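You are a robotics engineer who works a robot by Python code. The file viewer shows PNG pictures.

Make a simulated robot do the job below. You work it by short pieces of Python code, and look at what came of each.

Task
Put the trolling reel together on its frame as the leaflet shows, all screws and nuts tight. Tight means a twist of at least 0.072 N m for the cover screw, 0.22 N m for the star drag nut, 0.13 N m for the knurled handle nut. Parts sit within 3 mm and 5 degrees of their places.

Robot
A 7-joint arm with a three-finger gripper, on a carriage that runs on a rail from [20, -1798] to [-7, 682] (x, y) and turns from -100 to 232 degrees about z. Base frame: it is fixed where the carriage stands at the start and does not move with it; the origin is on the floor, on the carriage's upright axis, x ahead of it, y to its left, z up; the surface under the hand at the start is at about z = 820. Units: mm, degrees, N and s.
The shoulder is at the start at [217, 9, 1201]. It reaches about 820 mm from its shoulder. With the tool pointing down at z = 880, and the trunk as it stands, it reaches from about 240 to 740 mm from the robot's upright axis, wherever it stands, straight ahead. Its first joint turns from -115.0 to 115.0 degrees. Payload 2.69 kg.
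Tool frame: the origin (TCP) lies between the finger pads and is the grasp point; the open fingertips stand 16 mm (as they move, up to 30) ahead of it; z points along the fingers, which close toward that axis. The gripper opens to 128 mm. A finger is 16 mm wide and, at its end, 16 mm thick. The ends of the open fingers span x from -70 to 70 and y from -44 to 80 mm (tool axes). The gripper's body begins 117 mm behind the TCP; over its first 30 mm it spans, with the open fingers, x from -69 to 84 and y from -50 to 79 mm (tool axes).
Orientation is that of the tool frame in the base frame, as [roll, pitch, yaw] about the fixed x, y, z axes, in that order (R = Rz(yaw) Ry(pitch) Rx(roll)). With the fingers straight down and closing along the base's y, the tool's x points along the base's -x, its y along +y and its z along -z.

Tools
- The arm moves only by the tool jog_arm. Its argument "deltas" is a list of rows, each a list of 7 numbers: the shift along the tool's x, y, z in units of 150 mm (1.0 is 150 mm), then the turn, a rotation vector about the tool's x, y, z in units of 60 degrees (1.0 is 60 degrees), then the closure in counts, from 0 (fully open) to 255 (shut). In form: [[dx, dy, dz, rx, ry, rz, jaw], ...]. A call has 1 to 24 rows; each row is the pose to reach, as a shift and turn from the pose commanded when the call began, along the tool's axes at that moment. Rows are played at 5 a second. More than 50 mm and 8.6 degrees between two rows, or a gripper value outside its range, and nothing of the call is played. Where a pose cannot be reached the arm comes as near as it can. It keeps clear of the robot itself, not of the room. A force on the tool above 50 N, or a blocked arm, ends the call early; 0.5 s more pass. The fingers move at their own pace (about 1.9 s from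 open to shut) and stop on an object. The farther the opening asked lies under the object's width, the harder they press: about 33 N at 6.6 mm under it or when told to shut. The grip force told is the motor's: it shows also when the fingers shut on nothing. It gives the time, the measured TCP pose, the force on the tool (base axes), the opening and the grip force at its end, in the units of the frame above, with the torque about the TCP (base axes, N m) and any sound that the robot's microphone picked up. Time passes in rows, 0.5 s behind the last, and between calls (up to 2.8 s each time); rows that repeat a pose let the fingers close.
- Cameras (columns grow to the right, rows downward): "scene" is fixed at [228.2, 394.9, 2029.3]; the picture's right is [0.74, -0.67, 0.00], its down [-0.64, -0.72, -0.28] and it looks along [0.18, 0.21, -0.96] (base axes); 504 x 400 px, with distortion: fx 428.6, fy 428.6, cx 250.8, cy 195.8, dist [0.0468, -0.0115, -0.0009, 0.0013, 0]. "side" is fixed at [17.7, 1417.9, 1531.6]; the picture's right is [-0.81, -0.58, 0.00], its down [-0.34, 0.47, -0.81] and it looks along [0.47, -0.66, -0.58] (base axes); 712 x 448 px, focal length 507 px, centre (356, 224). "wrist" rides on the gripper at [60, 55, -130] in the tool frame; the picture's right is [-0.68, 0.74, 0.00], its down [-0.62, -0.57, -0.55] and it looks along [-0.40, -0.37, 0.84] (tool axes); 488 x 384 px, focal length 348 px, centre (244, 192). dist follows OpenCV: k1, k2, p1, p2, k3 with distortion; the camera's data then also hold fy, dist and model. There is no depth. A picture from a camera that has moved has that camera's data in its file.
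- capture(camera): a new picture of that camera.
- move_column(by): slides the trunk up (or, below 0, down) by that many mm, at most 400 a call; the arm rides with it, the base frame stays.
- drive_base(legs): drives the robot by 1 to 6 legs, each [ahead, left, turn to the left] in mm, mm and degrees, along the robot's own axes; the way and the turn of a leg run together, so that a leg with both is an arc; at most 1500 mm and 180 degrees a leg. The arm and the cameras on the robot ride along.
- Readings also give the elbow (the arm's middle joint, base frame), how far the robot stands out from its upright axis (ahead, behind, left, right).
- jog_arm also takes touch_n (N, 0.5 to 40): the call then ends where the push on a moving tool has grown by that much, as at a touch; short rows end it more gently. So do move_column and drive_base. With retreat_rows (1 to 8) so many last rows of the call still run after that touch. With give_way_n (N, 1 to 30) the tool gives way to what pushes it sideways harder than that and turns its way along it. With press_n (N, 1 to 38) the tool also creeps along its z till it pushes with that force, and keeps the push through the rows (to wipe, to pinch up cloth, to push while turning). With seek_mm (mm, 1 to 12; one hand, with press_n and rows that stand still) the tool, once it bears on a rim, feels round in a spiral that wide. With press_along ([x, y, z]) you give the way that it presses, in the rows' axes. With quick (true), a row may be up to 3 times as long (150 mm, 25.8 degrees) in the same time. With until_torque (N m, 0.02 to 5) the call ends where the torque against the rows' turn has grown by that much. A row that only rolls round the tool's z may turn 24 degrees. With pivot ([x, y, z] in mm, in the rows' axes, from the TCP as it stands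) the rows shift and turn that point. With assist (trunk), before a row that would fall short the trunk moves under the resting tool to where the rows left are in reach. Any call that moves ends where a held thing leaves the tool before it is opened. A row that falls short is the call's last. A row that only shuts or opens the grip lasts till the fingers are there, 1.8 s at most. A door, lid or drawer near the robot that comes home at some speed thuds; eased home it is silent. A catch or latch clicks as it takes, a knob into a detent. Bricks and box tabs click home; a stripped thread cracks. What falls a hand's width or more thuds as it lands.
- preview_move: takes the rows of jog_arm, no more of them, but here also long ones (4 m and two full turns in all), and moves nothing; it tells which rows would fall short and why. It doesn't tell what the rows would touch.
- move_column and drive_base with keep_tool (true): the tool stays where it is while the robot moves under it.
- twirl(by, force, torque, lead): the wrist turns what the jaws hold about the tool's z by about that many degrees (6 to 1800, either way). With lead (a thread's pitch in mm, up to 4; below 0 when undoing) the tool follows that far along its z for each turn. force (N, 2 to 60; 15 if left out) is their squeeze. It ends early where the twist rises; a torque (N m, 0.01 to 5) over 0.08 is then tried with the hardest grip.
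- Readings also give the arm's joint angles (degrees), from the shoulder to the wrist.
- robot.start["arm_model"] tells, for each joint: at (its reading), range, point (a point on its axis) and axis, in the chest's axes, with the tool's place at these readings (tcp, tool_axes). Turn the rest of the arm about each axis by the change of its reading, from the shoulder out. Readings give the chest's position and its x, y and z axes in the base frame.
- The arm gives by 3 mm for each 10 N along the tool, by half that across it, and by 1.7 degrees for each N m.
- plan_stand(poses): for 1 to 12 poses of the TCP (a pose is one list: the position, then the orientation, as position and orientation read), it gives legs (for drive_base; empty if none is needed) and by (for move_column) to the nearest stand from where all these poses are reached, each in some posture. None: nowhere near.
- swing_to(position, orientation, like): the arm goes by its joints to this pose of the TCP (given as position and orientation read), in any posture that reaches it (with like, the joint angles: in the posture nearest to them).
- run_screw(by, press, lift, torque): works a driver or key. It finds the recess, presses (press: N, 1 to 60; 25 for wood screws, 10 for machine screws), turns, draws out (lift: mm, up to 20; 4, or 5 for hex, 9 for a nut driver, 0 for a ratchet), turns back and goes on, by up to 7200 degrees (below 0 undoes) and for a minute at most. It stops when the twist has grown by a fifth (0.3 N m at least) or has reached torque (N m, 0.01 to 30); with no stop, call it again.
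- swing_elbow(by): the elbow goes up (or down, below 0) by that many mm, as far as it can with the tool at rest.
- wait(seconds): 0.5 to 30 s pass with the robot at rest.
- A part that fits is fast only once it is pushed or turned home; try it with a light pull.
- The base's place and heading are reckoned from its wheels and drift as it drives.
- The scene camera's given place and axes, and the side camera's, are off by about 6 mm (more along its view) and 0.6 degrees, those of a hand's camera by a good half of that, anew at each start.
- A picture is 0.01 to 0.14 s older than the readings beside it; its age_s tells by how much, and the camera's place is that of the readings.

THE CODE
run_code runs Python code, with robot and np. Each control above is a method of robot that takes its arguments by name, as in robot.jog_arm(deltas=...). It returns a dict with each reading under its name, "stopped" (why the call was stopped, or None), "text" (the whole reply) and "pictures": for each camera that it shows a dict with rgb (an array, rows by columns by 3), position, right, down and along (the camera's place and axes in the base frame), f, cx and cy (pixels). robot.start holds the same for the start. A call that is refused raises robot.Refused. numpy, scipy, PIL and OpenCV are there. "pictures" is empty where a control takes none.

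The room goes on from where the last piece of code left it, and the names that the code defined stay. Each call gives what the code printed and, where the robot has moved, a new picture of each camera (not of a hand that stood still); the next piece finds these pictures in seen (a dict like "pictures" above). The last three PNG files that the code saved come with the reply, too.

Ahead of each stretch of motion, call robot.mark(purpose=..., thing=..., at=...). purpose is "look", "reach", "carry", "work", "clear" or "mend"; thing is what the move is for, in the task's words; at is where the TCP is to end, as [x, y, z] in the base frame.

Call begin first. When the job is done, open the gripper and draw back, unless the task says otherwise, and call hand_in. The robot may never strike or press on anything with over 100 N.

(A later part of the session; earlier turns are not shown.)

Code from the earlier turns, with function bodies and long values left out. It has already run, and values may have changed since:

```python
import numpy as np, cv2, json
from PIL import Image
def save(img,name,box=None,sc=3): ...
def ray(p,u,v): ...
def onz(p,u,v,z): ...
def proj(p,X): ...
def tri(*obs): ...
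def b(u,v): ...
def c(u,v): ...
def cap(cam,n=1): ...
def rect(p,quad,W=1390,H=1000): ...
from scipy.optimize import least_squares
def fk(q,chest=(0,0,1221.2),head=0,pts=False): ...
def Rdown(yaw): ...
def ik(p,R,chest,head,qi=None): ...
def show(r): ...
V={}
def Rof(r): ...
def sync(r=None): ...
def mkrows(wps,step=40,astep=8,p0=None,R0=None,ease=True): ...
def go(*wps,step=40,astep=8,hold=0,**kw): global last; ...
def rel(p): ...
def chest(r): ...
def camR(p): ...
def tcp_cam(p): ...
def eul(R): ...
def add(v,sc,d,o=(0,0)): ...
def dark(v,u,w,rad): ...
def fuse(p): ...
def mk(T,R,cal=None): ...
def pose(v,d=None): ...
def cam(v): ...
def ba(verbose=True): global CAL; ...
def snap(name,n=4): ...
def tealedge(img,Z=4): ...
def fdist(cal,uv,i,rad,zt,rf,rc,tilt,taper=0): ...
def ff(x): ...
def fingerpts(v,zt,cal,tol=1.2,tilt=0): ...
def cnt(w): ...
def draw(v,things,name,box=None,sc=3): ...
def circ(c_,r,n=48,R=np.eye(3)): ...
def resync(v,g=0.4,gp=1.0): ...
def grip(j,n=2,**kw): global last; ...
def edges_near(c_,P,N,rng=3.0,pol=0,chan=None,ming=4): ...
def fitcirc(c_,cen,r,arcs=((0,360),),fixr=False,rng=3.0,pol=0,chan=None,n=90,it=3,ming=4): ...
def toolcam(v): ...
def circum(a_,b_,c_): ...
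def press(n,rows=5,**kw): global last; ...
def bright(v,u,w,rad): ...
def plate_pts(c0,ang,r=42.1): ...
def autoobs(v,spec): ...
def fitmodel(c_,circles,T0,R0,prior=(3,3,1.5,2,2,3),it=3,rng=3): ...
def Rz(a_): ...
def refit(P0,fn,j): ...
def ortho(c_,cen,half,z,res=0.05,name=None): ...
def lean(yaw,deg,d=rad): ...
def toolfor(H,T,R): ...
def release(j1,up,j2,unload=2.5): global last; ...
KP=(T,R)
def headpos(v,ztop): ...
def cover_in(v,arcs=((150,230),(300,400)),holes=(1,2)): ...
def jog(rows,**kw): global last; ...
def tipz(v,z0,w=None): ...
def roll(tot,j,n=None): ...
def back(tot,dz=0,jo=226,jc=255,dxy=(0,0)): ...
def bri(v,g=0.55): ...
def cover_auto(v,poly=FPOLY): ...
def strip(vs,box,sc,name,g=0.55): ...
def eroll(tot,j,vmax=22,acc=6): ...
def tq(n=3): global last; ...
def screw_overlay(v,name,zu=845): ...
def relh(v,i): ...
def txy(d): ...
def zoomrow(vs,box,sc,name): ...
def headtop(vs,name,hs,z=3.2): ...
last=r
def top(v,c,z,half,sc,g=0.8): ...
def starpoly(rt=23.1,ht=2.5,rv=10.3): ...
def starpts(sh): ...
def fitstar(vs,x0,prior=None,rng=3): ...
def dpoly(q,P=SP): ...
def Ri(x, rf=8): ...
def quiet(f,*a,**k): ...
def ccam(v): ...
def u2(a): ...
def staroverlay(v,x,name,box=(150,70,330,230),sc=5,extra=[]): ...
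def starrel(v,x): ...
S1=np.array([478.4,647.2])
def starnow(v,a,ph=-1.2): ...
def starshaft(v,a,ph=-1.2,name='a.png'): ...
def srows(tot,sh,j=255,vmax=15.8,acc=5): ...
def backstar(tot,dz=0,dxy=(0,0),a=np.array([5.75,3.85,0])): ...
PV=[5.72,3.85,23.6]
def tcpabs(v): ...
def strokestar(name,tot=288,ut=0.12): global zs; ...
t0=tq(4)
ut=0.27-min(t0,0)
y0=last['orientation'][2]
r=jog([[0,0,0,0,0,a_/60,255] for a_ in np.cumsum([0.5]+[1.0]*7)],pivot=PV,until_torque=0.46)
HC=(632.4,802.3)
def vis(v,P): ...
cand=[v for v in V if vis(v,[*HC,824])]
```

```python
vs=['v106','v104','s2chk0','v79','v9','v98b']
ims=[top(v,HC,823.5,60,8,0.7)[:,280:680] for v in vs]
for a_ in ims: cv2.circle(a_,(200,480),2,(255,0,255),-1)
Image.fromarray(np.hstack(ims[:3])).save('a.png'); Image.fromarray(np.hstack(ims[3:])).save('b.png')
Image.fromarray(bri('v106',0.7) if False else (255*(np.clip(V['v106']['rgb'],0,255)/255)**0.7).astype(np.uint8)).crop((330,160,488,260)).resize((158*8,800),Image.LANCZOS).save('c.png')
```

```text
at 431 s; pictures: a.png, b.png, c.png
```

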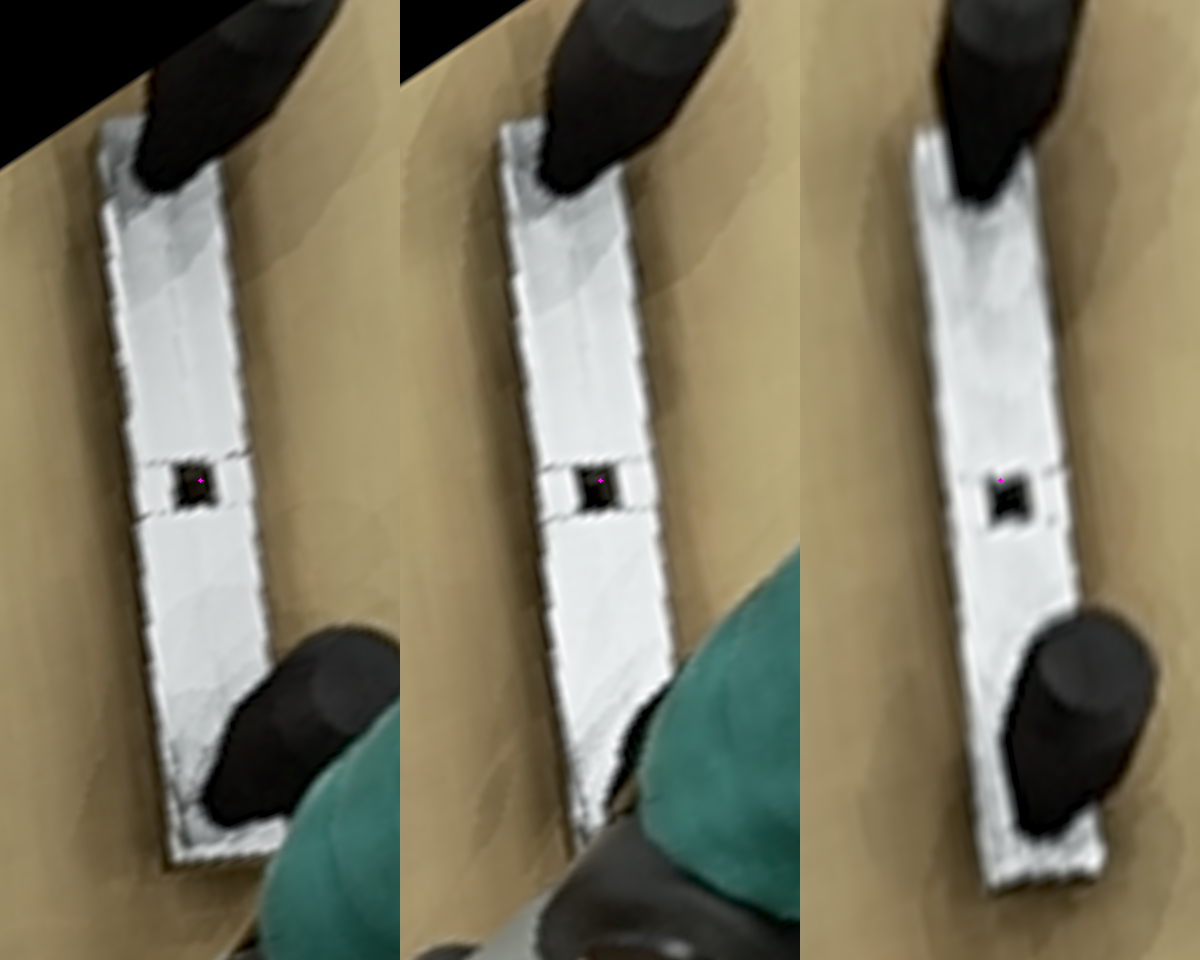

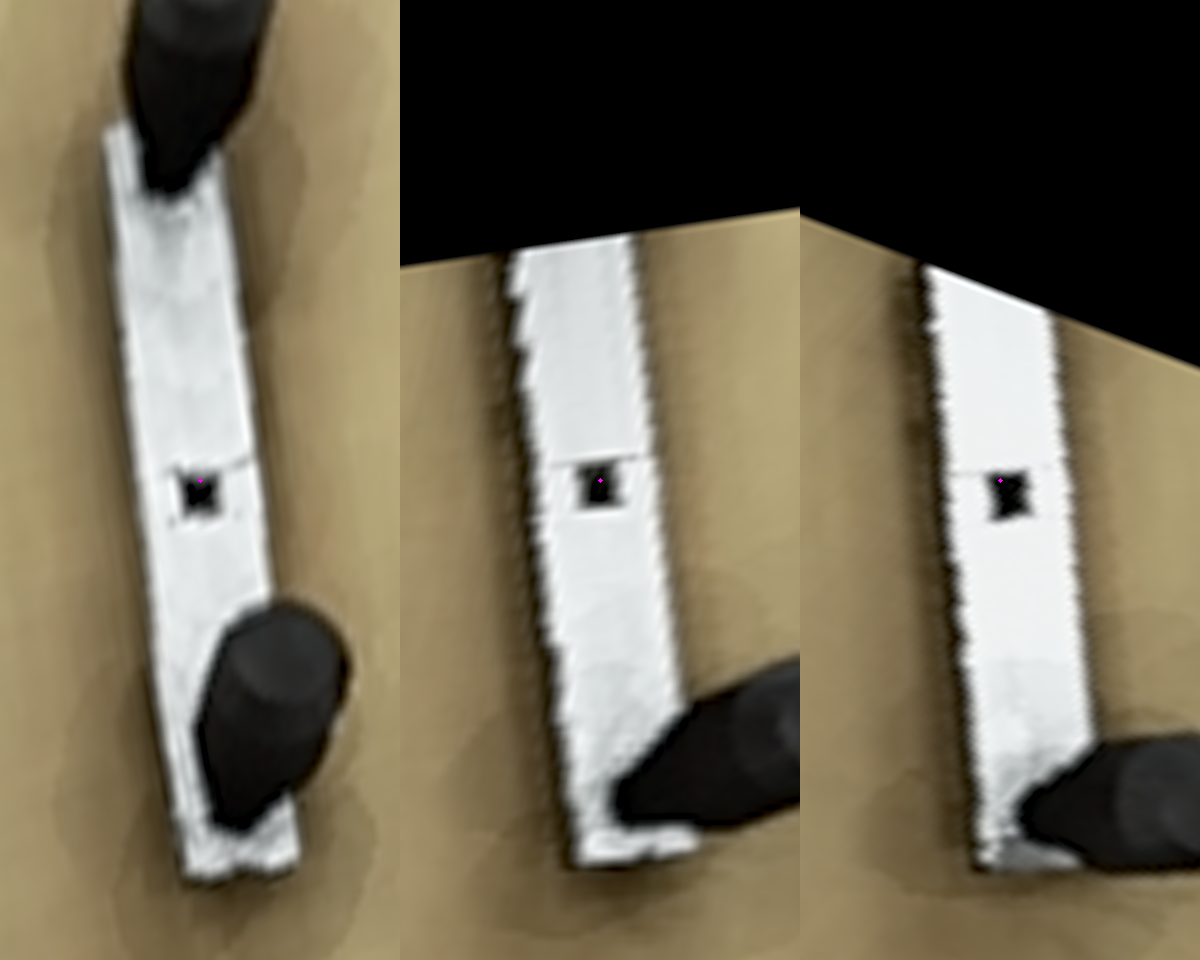

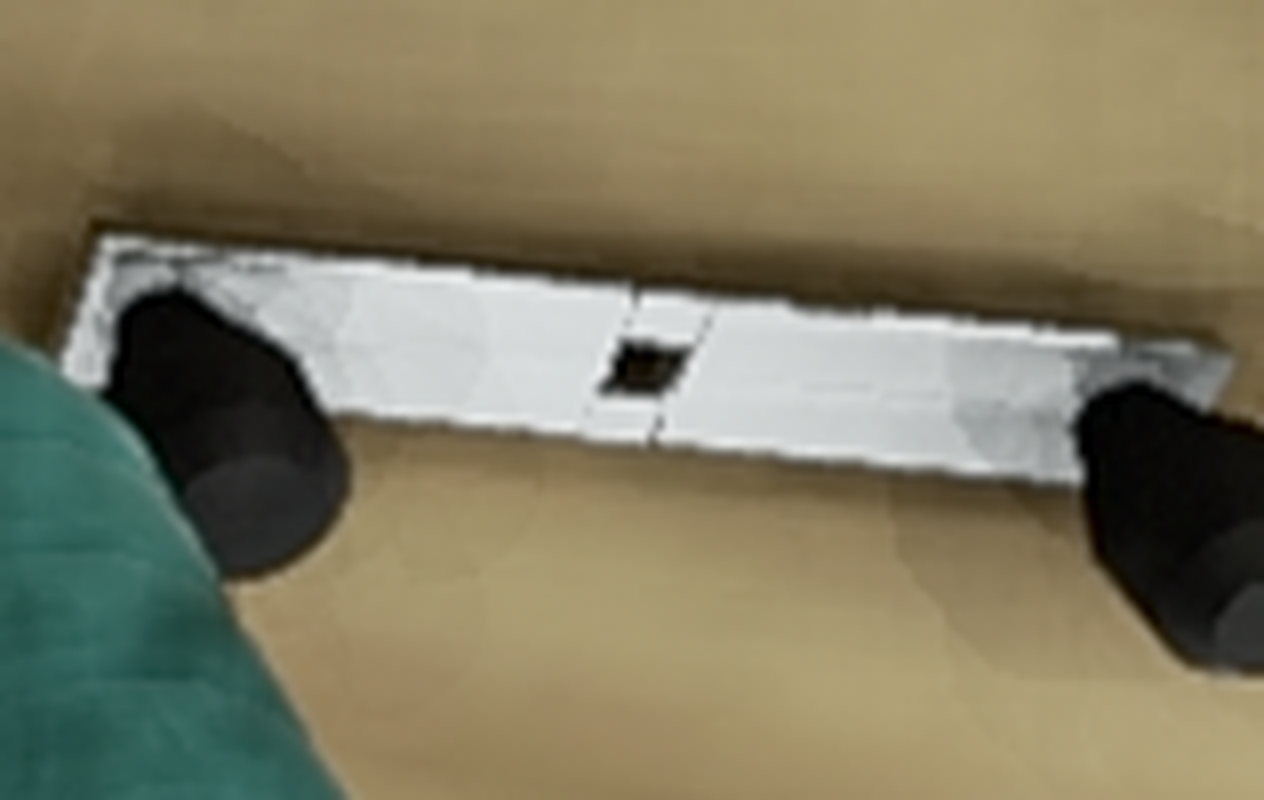

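```python
def barpts(hl,hw,hh,ends=True):
    L=[];N=[];Tn=[]
    for s in (-1,1):
        for x in np.r_[np.linspace(-28,-5,9),np.linspace(5,28,9)]: L.append([x,s*hw,0]);N.append([0,s,0]);Tn.append([1,0,0])
        for x in (-1.2,0,1.2):
            L.append([x,s*hh,0]);N.append([0,s,0]);Tn.append([1,0,0])
            L.append([s*hh,x,0]);N.append([s,0,0]);Tn.append([0,1,0])
        if ends:
            for y in (-5,-3,3,5): L.append([s*hl,y,0]);N.append([s,0,0]);Tn.append([0,1,0])
    return np.array(L,float),np.array(N,float),np.array(Tn,float)
def fitbar(vs,x0,prior=None,rng=3,R0=None):
    x0=np.array(x0,float); x=x0.copy()
    for k in range(4):
        data=[]
        for v in vs:
            c_=cam(v) if isinstance(v,str) else v; L,N,Tn=barpts(*x[4:]); R=Rz(x[3])
            E,keep,ns=edges_near(c_,x[:3]+L@R.T,(N@R.T,Tn@R.T),rng if k==0 else 1.5,0,ming=15); data.append((c_,keep,E,ns))
        def f(x):
            L,_,_=barpts(*x[4:]); R=Rz(x[3])
            return np.concatenate([((proj(c_,x[:3]+L[keep]@R.T)-E)*ns).sum(1)/0.4 for c_,keep,E,ns in data]+([] if prior is None else [(x-x0)/prior]))
        q=least_squares(f,x,loss='cauchy'); x=q.x
    print(x.round(2),np.sqrt(np.diag(np.linalg.inv(q.jac.T@q.jac))).round(2),(np.median(np.abs(q.fun))*.4).round(2)); return x
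xb=fitbar(['v104','v105','v106','s2chk0','v79','v80_0','v9','v8','v10','v98b','v95b','v1'],[632.0,801.4,823.5,95.5,47,7,3.1])
for v in ['v104','v105','v106','s2chk0','v79','v9','v98b']: fitbar([v],xb,prior=np.array([5,5,.01,5,1,1,1]))
ims=[top(ccam(v),S1,955.5,8,25,0.8) for v in ['v117','v116_0b','v115','v103b','v102','v98a']]
for a_ in ims: cv2.rectangle(a_,(200-72,200-72),(200+72,200+72),(255,0,255),1)
Image.fromarray(np.vstack([np.hstack(ims[:3]),np.hstack(ims[3:])])).save('a.png')
Image.fromarray((255*(np.clip(V['v103b']['rgb'],0,255)/255)**0.6).astype(np.uint8)).crop((390,220,488,350)).resize((98*7,130*7),Image.LANCZOS).save('b.png')
```

```text
[632.43 801.97 822.55  96.02  46.51   7.16   2.78] [0.08 0.11 0.14 0.11 0.12 0.03 0.06] 0.29
[632.39 801.91 822.55  96.07  46.68   7.11   3.  ] [0.07 0.12 0.01 0.24 0.2  0.07 0.12] 0.13
[632.13 801.66 822.55  95.91  46.37   7.14   2.97] [0.07 0.16 0.01 0.21 0.2  0.07 0.16] 0.12
[631.98 802.43 822.55  96.03  46.75   7.11   3.01] [0.06 0.09 0.01 0.23 0.12 0.07 0.11] 0.12
[633.6  800.55 822.55  95.7   46.8    7.13   2.94] [0.08 0.17 0.01 0.28 0.23 0.09 0.18] 0.12
[632.57 801.21 822.55  95.86  47.15   7.28   2.62] [0.08 0.2  0.01 0.29 0.26 0.08 0.15] 0.1
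[632.78 802.26 822.55  96.07  46.9    7.3    3.03] [0.1  0.15 0.01 0.32 0.24 0.1  0.14] 0.13
[634.3  800.6  822.55  95.44  46.69   7.19   2.85] [0.08 0.17 0.01 0.28 0.34 0.08 0.15] 0.12
at 431 s; pictures: a.png, b.png
```

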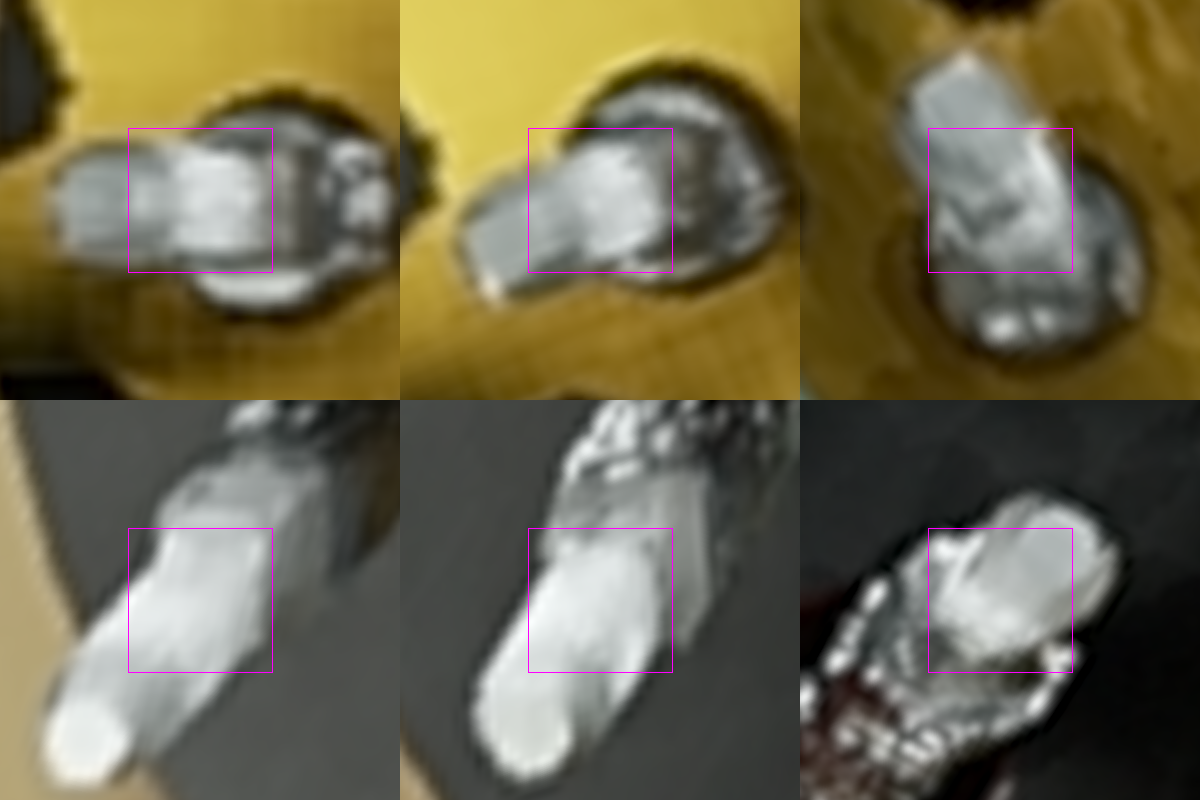

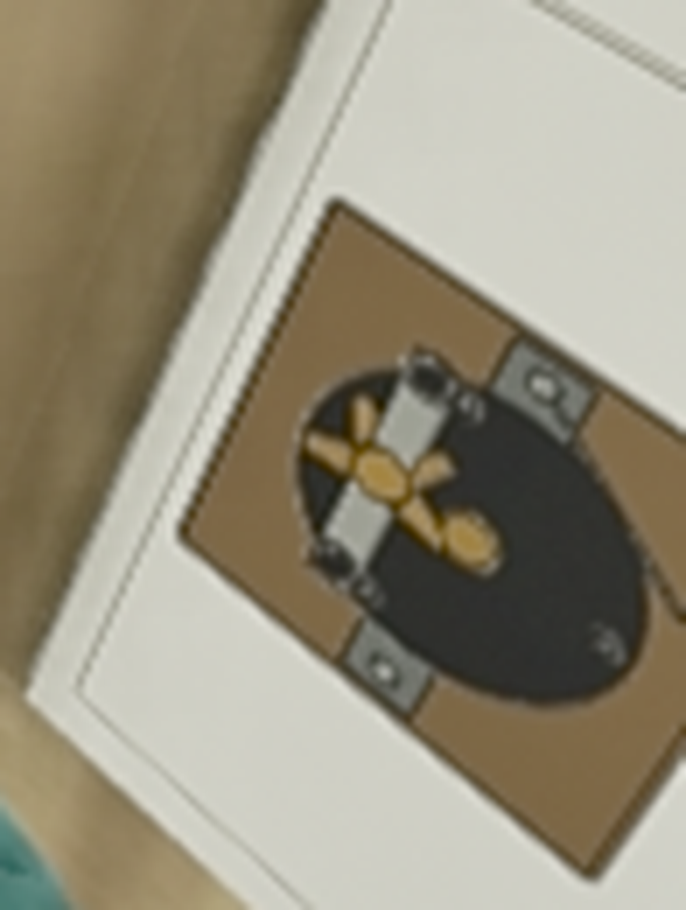

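```python
yh=36.0; HB=np.array([632.3,802.0]); GH=HB-5.05*u2(yh+150); print(GH)
robot.mark(purpose='clear',thing='star drag nut',at=[470.7,645.6,1000])
r=jog([[0,0,0,0,0,0,165],[0,0,-8/150,0,0,0,165]])
robot.mark(purpose='reach',thing='handle',at=[*GH,850.5])
r=go(([472,647,1005],43,170),([520,695,1010],41,178),([625,792,935],37,182),([*GH,890],yh,182),([*GH,872],yh,182),([*GH,866],yh,182),hold=1)
snap('v118'); xb8=fitbar(['v118'],xb,prior=np.array([5,5,.01,5,.1,.1,.1]))
def baroverlay(v,x,name,box=(120,70,360,230),sc=5,extra=[]):
    L,_,_=barpts(*x[4:]); c_=cam(v); c_['rgb']=255*(np.clip(c_['rgb'],0,255)/255)**0.9
    draw(c_,[x[:3]+L@Rz(x[3]).T]+extra,name,box,sc)
baroverlay('v118',xb8,'a.png')
```

```text
[637.32233557 802.52786874]
{'stopped': None, 'time_s': 432.1, 'position': [469.9, 646.5, 981.6], 'orientation': [179.3, 0.2, 42.6], 'wrist_force': [0.7, 0.7, -1.3], 'torque': [0.0, -0.01, 0.01], 'gripper_width': 45.5, 'grasp_force': 0.0, 'joint angles': [-1.7, 43.0, 13.7, 120.4, -14.6, 53.0, 102.4]}
    ["joints allow a turn about the tool's z of: [70.0, -300.0]"]
{'stopped': None, 'time_s': 434.5, 'position': [639.1, 804.1, 864.4], 'orientation': [-179.7, 0.2, 36.1], 'wrist_force': [-0.3, -0.2, -0.5], 'torque': [-0.01, -0.02, -0.01], 'gripper_width': 36.5, 'grasp_force': 0.0, 'joint angles': [-8.8, 25.0, 54.0, 76.0, -15.5, 58.7, 131.6]}
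    ["joints allow a turn about the tool's z of: [50.0, -310.0]"]
v118 cam-tcp [638.13 804.42 865.01] [-179.68    0.29   36.28] | fk [638.19 802.59 865.79] [-179.75    0.1    36.25] | cmd [637.32 802.53 866.  ] [180.   0.  36.]
   fused [638.47 803.71 865.07] [-179.71    0.2    36.21] w 36.5
[632.25 800.72 822.55  96.07  46.52   7.     2.95] [0.09 0.1  0.01 0.3  0.08 0.07 0.11] 0.17
at 435 s; pictures: scene, wrist, side, a.png
```

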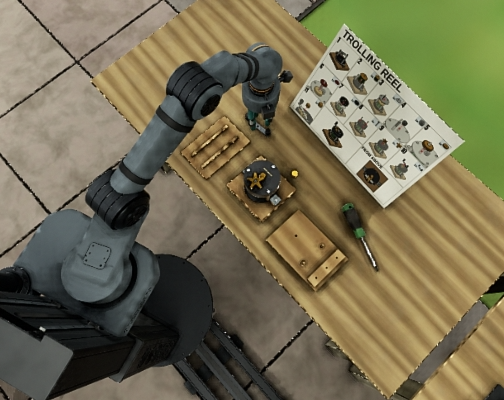

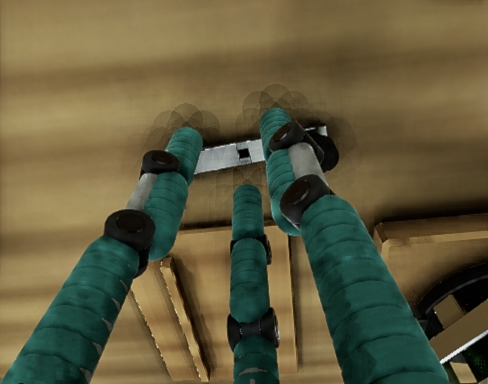

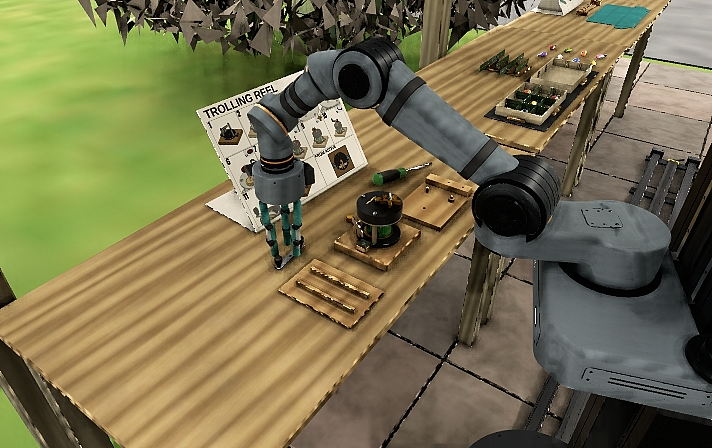

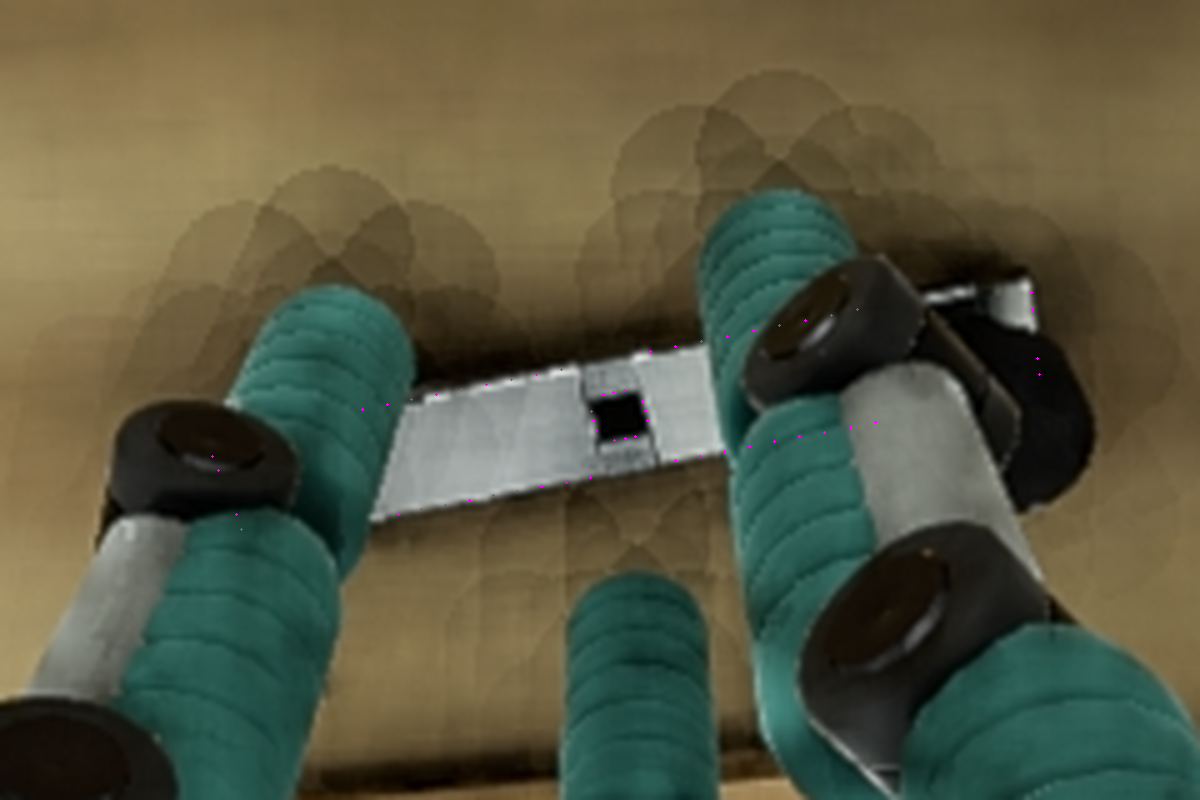

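```python
r=go(([636.8,800.7,858],yh,188),([636.8,800.7,853],yh,192),step=5)
r=go(([636.8,800.7,847.5],yh,192),step=0.9,touch_n=2)
snap('v119'); xb9=fitbar(['v119'],xb8,prior=np.array([5,5,.01,5,.1,.1,.1])); baroverlay('v119',xb9,'a.png')
def barrel(v,x):
    T,R=pose(v); a=R.T@(x[:3]-T); y=eul(R)[2]; print('  hole in tool',a.round(2),'angle rel',round(x[3]-y-60,2)); return a
barrel('v119',xb9); print('want',Rdown(yh).T@np.array([*(5.05*u2(yh+150)),0]))
```

```text
{'stopped': None, 'time_s': 435.6, 'position': [636.8, 801.5, 852.3], 'orientation': [-179.7, 0.2, 36.1], 'wrist_force': [0.1, -0.1, 0.2], 'torque': [0.01, 0.03, -0.03], 'gripper_width': 32.1, 'grasp_force': 0.0, 'joint angles': [-9.0, 25.7, 55.4, 76.7, -14.7, 56.3, 131.9]}
    ["joints allow a turn about the tool's z of: [50.0, -310.0]"]
{'stopped': "stopped in row 6: the force on the tool changed by as much as was asked; the commanded pose now lies on the row's line, as far along as the tool got", 'time_s': 437.4, 'position': [636.1, 800.9, 850.5], 'orientation': [-179.7, 0.1, 36.1], 'wrist_force': [1.1, -0.3, 0.5], 'torque': [-0.05, -0.01, -0.01], 'gripper_width': 32.1, 'grasp_force': 0.0, 'joint angles': [-9.1, 25.7, 55.7, 76.7, -14.6, 55.9, 132.0]}
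    ["joints allow a turn about the tool's z of: [50.0, -310.0]", "stopped in row 6: the force on the tool changed by as much as was asked; the commanded pose now lies on the row's line, as far along as the tool got"]
v119 cam-tcp [636.59 802.05 850.46] [-179.64    0.11   36.34] | fk [636.52 800.13 849.91] [-179.68    0.14   36.25] | cmd [636.1 800.9 850.5] [-179.7    0.1   36.1]
   fused [636.4  801.03 850.29] [-179.68    0.12   36.23] w 32.1
[631.04 801.05 822.55  96.75  46.5    6.84   2.96] [0.08 0.12 0.01 0.29 0.1  0.1  0.07] 0.18
  hole in tool [-4.26 -3.04 27.77] angle rel 0.52
want [-4.37342829 -2.525      -0.        ]
at 437 s; pictures: scene, wrist, side, a.png
```

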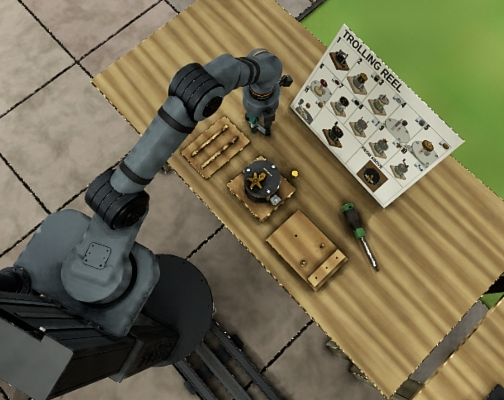

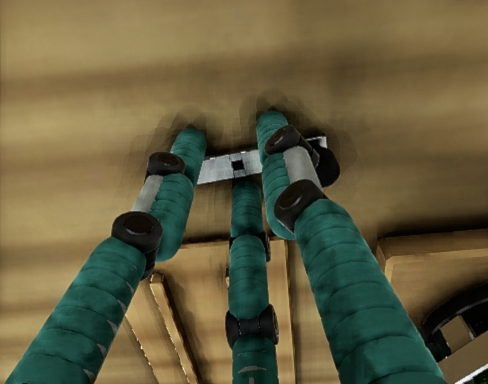

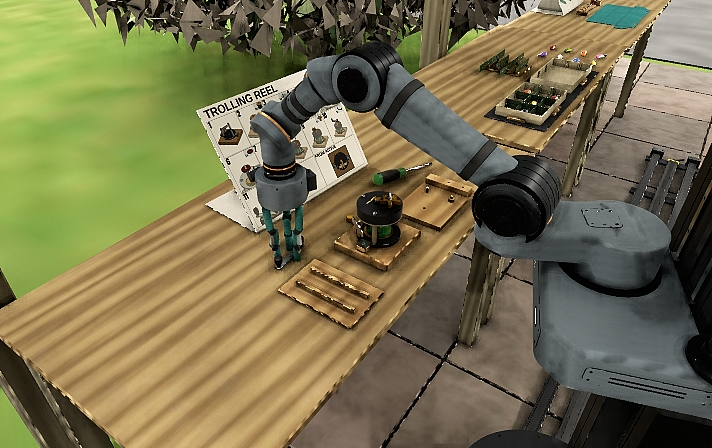

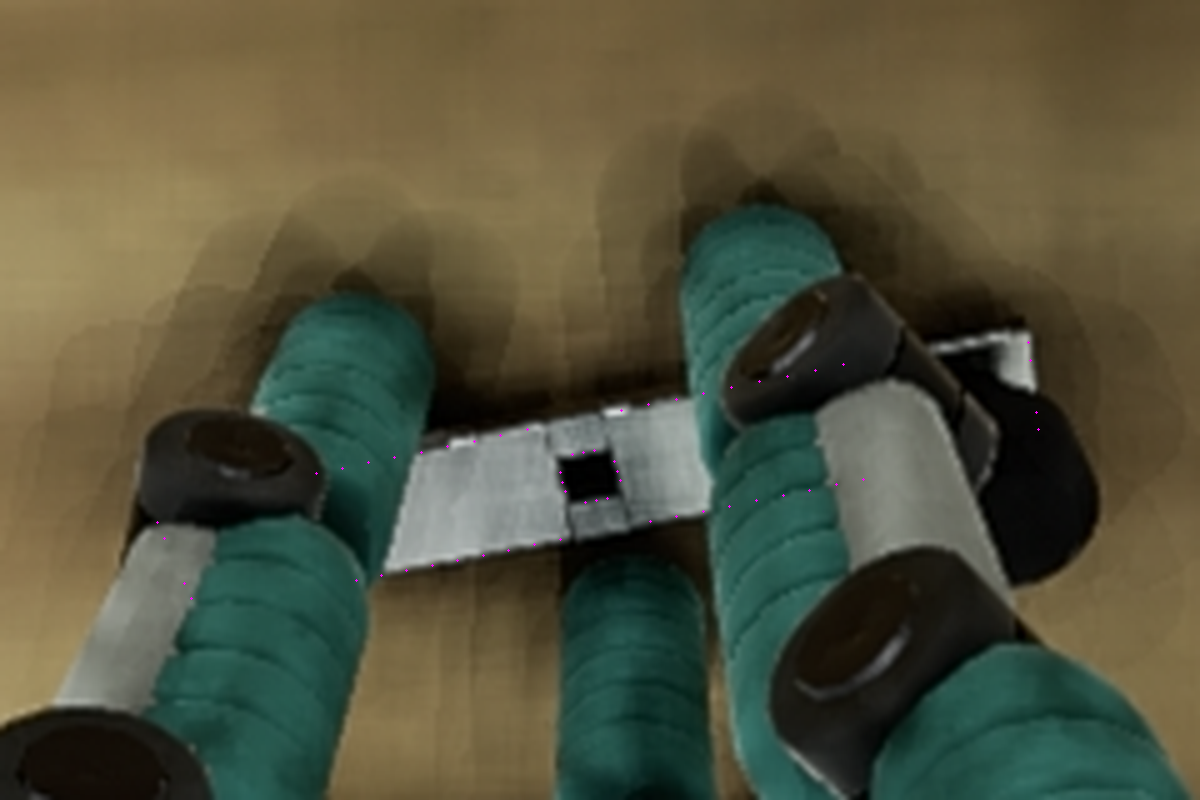

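```python
r=jog([[0,0,0.3/150,0,0,0,200],[0,0,0.3/150,0,0,0,255],[0,0,0.3/150,0,0,0,255],[0,0,0.3/150,0,0,0,255]])
snap('v120'); xb0=fitbar(['v120'],xb9,prior=np.array([5,5,.01,5,.1,.1,.1])); baroverlay('v120',xb0,'a.png'); ab=barrel('v120',xb0)
```

```text
{'stopped': None, 'time_s': 438.9, 'position': [636.1, 800.9, 850.4], 'orientation': [-179.7, 0.1, 36.3], 'wrist_force': [-0.2, 0.2, 0.0], 'torque': [-0.02, 0.0, -0.02], 'gripper_width': 21.9, 'grasp_force': 32.9, 'joint angles': [-9.1, 25.7, 55.7, 76.7, -14.6, 55.9, 132.0]}
    ['mean force: [-0.41, -0.05, 0.01]', "joints allow a turn about the tool's z of: [50.0, -310.0]"]
v120 cam-tcp [636.59 802.09 850.26] [-179.66    0.13   36.35] | fk [636.52 800.23 849.91] [-179.68    0.14   36.25] | cmd [636.1 800.9 850.4] [-179.7    0.1   36.3]
   fused [636.4  801.07 850.19] [-179.68    0.12   36.3 ] w 21.9
[631.08 800.82 822.55  98.16  46.54   6.78   2.94] [0.08 0.1  0.01 0.46 0.11 0.08 0.06] 0.17
  hole in tool [-4.38 -2.79 27.67] angle rel 1.86
at 439 s; pictures: scene, wrist, side, a.png
```

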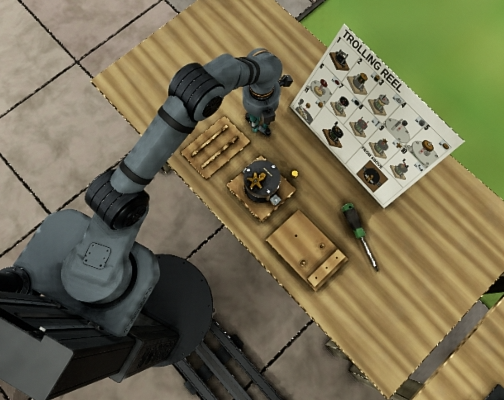

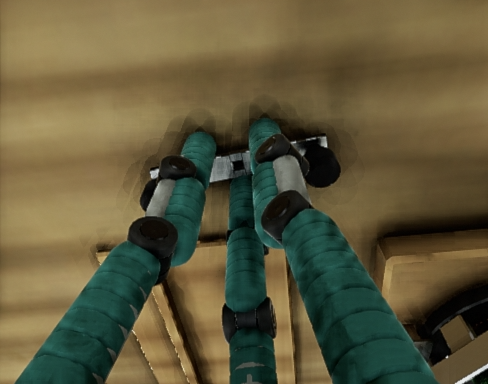

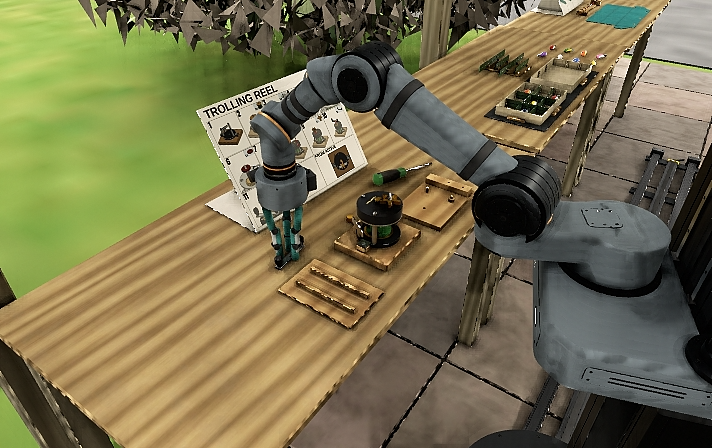

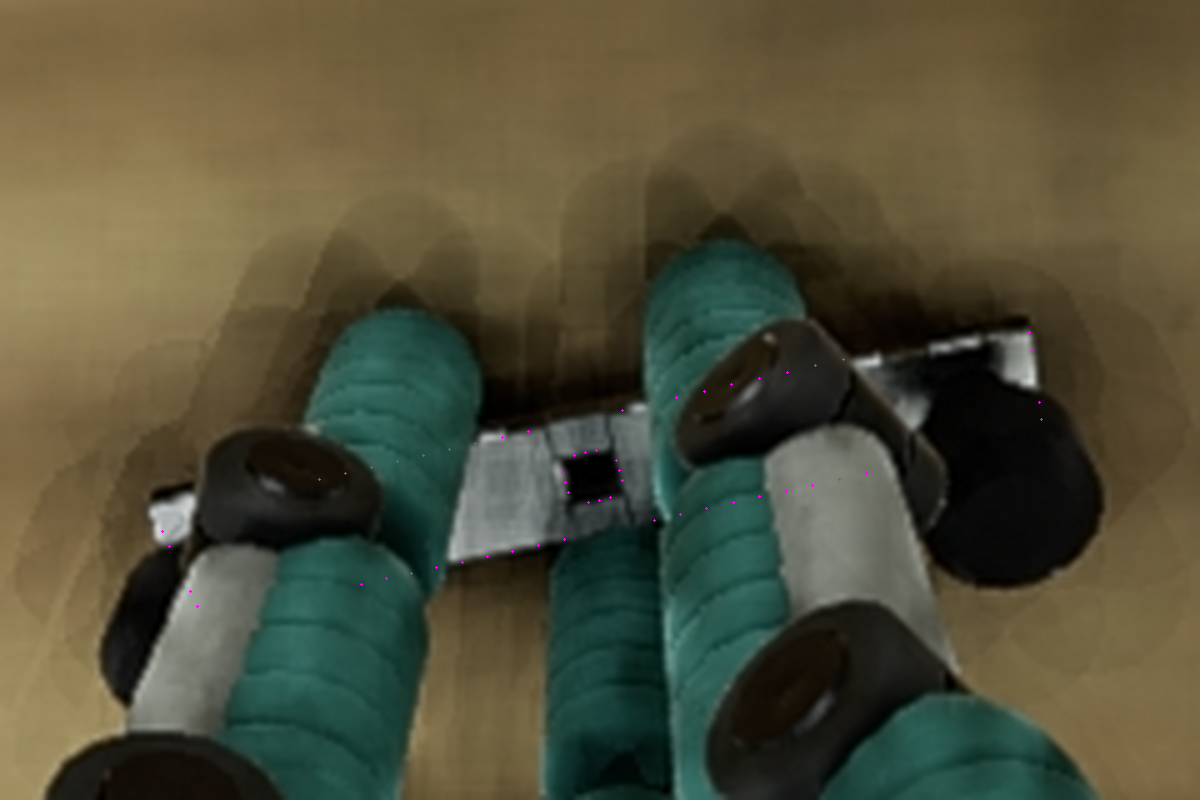

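```python
for i in range(2):
    last=robot.wait(seconds=1.5); show(last)
snap('v121'); strip(['v119','v120','v121'],(200,130,280,200),6,'a.png',0.7)
```

```text
{'stopped': None, 'time_s': 440.4, 'position': [636.1, 800.9, 850.4], 'orientation': [-179.7, 0.1, 36.1], 'wrist_force': [0.8, -0.8, 0.4], 'torque': [-0.01, 0.01, 0.01], 'gripper_width': 21.9, 'grasp_force': 32.8, 'joint angles': [-9.1, 25.7, 55.7, 76.7, -14.6, 55.9, 132.0]}
    ['mean force: [0.0, -0.3, -0.16]']
{'stopped': None, 'time_s': 441.9, 'position': [636.1, 800.9, 850.4], 'orientation': [-179.7, 0.0, 36.3], 'wrist_force': [0.2, 0.8, -0.5], 'torque': [-0.01, 0.01, -0.01], 'gripper_width': 21.9, 'grasp_force': 32.3, 'joint angles': [-9.1, 25.7, 55.7, 76.7, -14.6, 55.9, 132.0]}
    ['mean force: [0.05, -0.11, -0.06]']
v121 cam-tcp [636.59 802.11 850.26] [-179.66    0.13   36.34] | fk [636.52 800.23 849.91] [-179.68    0.14   36.25] | cmd [636.1 800.9 850.4] [-179.7    0.1   36.3]
   fused [636.4  801.08 850.19] [-179.68    0.09   36.3 ] w 21.9
at 442 s; pictures: scene, wrist, side, a.png
```

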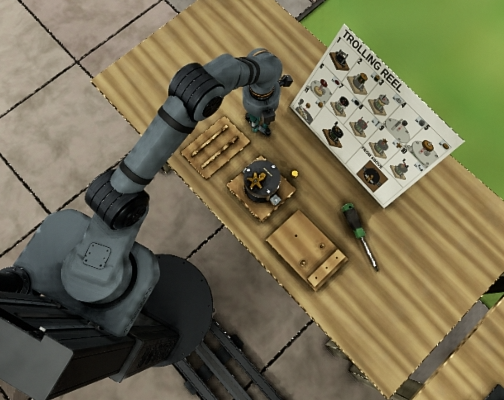

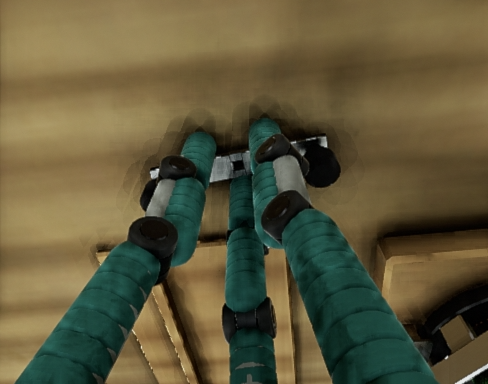

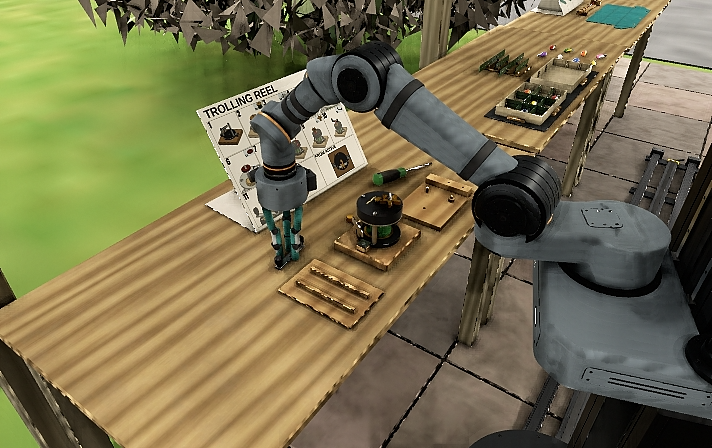

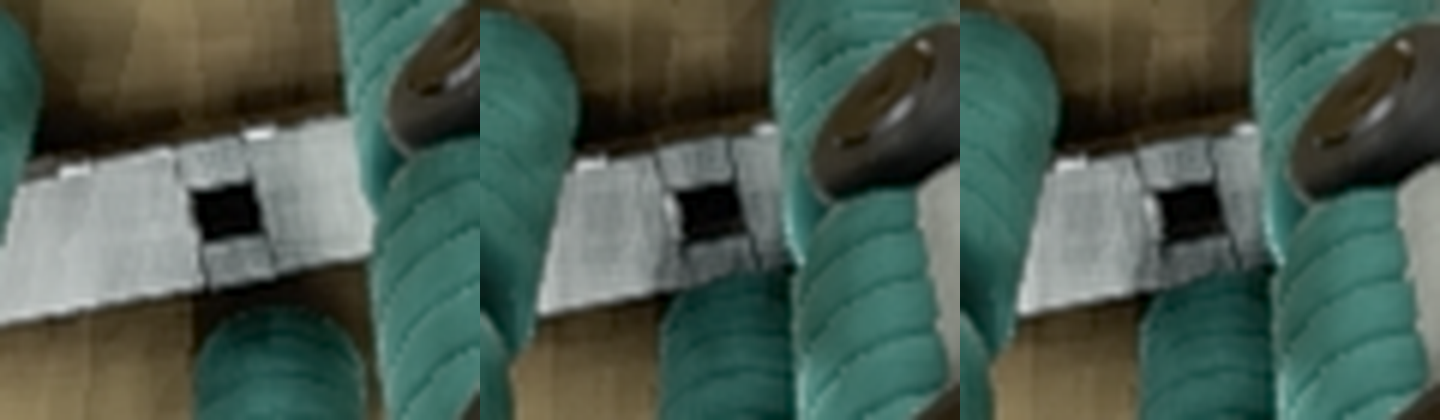

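```python
yq=30.8; ab=np.array([-4.38,-2.79,27.7]); HQ=np.array([*S1,0])-Rdown(yq)@np.array([ab[0],ab[1],0]); print(HQ)
robot.mark(purpose='carry',thing='handle',at=[HQ[0],HQ[1],979.5])
r=jog([[0,0,-z/150,0,0,0,255] for z in (1,3,6,10,12)])
snap('v122'); strip(['v121','v122'],(140,110,350,200),3.3,'a.png',0.7)
```

```text
[483.59084394 647.04624964   0.        ]
{'stopped': None, 'time_s': 443.4, 'position': [638.6, 801.4, 862.0], 'orientation': [-179.7, 0.1, 36.2], 'wrist_force': [-0.1, -0.1, 0.2], 'torque': [-0.02, -0.01, -0.01], 'gripper_width': 21.9, 'grasp_force': 32.9, 'joint angles': [-8.9, 25.5, 54.2, 76.6, -15.2, 57.7, 131.5]}
    ["joints allow a turn about the tool's z of: [50.0, -310.0]"]
v122 cam-tcp [636.4  800.3  861.18] [-179.64    0.21   36.36] | fk [637.28 799.59 862.11] [-179.77    0.08   36.25] | cmd [638.6 801.4 862. ] [-179.7    0.1   36.2]
   fused [637.43 800.43 861.76] [-179.7     0.13   36.27] w 21.9
at 443 s; pictures: scene, wrist, side, a.png
```

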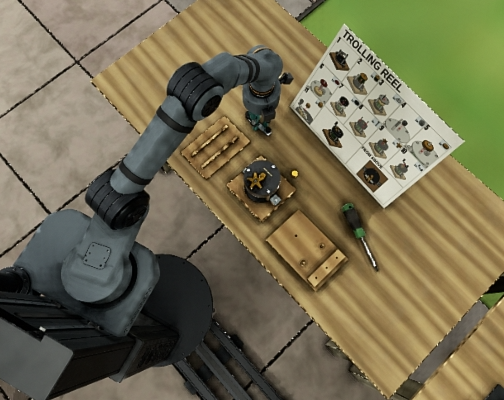

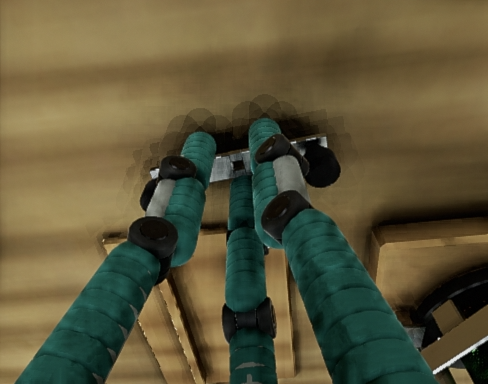

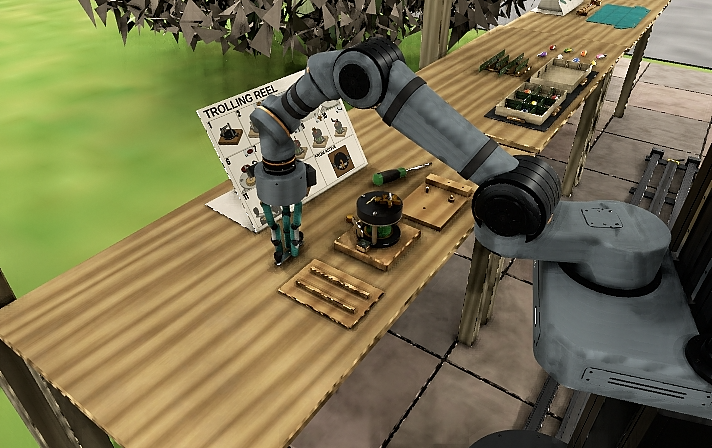

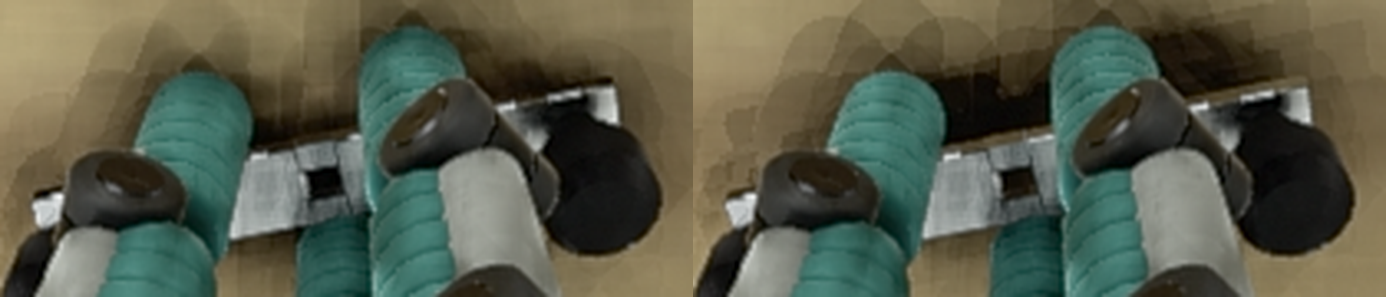

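```python
ab=np.array([-4.13,-2.56,27.05]); HQ=np.array([*S1,0])-Rdown(yq)@np.array([ab[0],ab[1],0]); print(HQ)
r=go(([636,800,890],yh),([610,775,985],yh-1),([545,710,1012],yh-3),([488,652,1010],yq),([HQ[0],HQ[1],1003],yq),([HQ[0],HQ[1],998],yq),step=28,hold=1)
snap('v123')
def barshaft(v,name='a.png',box=(200,125,280,195),sc=13):
    Th,Rh=pose(v); h=Th+Rh@ab; T,R=cover_auto(v); sh=T+R@KP[1].T@(np.array([*S1,928.03])-KP[0])
    print('  shaft - hole',(sh-h).round(2),'bar top abs',(928.03-(sh-h)[2]).round(2),'yaw rel',round(eul(Rh)[2]+60-(eul(R)[2]+90),2))
    L,_,_=barpts(46.5,6.9,3.05); c_=cam(v); c_['rgb']=255*(np.clip(c_['rgb'],0,255)/255)**0.8
    draw(c_,[h+L@Rz(eul(Rh)[2]+60).T,circ(sh+[0,0,36],1.75,12),circ(sh+[0,0,20.6],4.4,24)],name,box,sc); return sh-h
d=barshaft('v123')
```

```text
[483.25833411 647.1157997    0.        ]
{'stopped': None, 'time_s': 446.5, 'position': [481.5, 648.1, 998.8], 'orientation': [179.8, -0.4, 30.8], 'wrist_force': [-1.1, -0.8, 0.2], 'torque': [-0.01, -0.02, 0.01], 'gripper_width': 21.9, 'grasp_force': 32.5, 'joint angles': [-3.0, 44.4, 14.2, 114.9, -15.6, 59.2, 111.7]}
    ["joints allow a turn about the tool's z of: [60.0, -310.0]"]
v123 cam-tcp [481.07 648.48 998.64] [179.88  -0.24  30.93] | fk [480.4  646.11 998.32] [179.92  -0.32  30.77] | cmd [483.26 647.12 998.  ] [180.    0.   30.8]
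   fused [480.99 647.56 998.59] [179.87  -0.32  30.83] w 21.9
  fit [-1.07  0.42  0.67  0.01  0.    0.  ] sd [0.07 0.04 0.15 0.05 0.05 0.2 ] med 0.13
  shaft - hole [  1.04  -0.05 -42.8 ] bar top abs 970.83 yaw rel 0.03
at 446 s; pictures: scene, wrist, side, a.png
```

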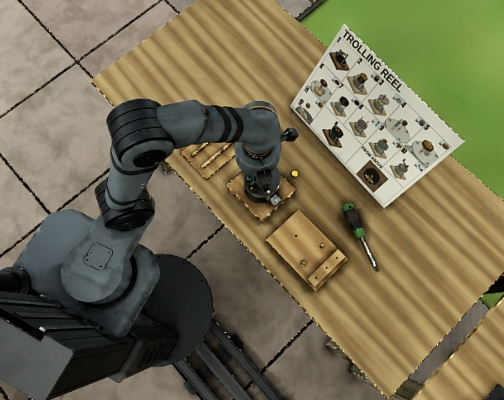

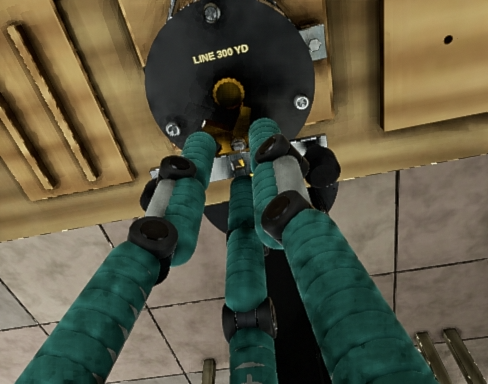

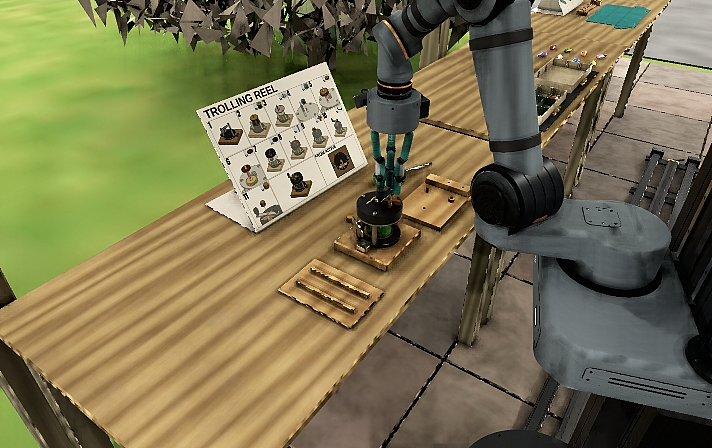

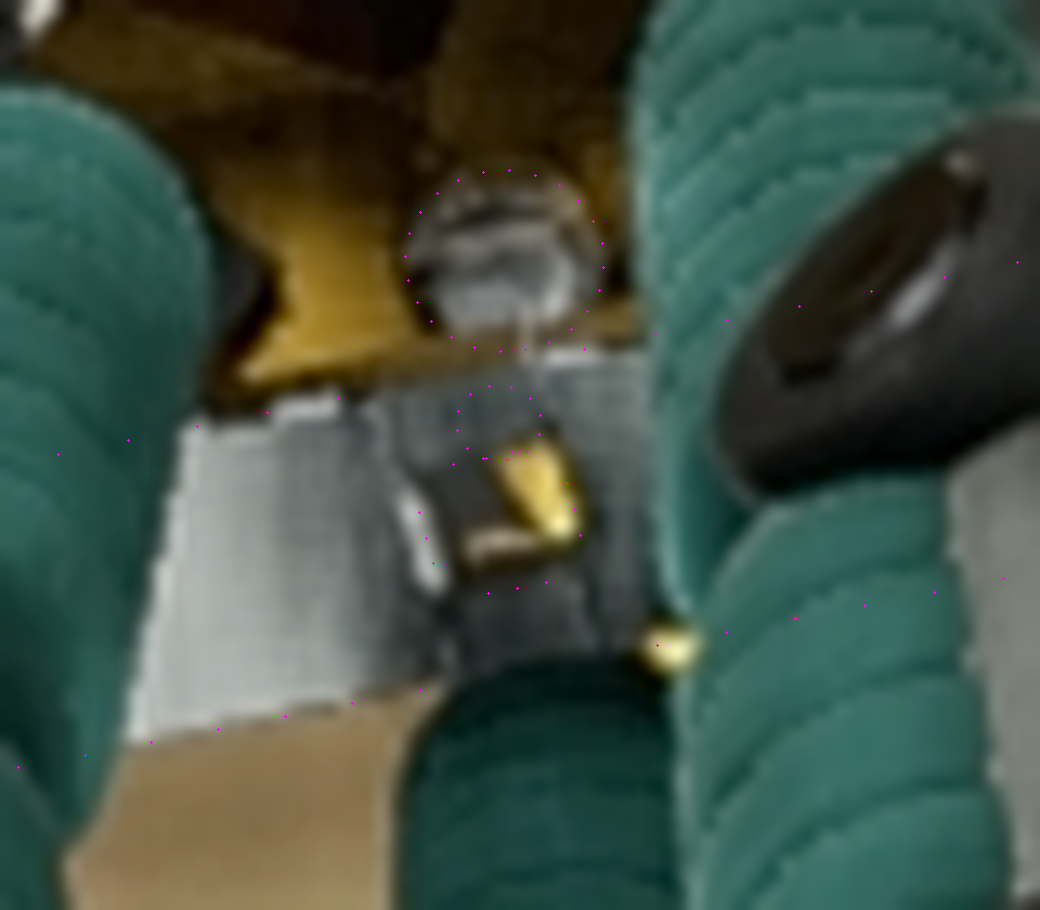

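```python
r=go((HQ+[0.6,0,995.3],yq),step=1.2,hold=1)
snap('v124'); d=barshaft('v124')
```

```text
{'stopped': None, 'time_s': 447.5, 'position': [481.8, 647.3, 995.3], 'orientation': [179.9, -0.3, 30.8], 'wrist_force': [0.1, -0.2, -0.2], 'torque': [0.04, -0.02, 0.01], 'gripper_width': 21.9, 'grasp_force': 32.9, 'joint angles': [-3.1, 44.5, 14.7, 115.2, -15.3, 58.2, 112.0]}
    ["joints allow a turn about the tool's z of: [60.0, -310.0]"]
v124 cam-tcp [482.32 647.65 995.14] [179.82  -0.28  30.9 ] | fk [481.44 645.89 994.58] [179.89  -0.33  30.77] | cmd [483.86 647.12 995.3 ] [180.    0.   30.8]
   fused [481.85 646.94 995.01] [179.87  -0.3   30.82] w 21.9
  fit [-0.93 -0.48  0.68  0.    0.   -0.  ] sd [0.07 0.04 0.14 0.05 0.05 0.2 ] med 0.12
  shaft - hole [  0.32  -0.33 -39.22] bar top abs 967.25 yaw rel 0.02
at 448 s; pictures: scene, wrist, side, a.png
```

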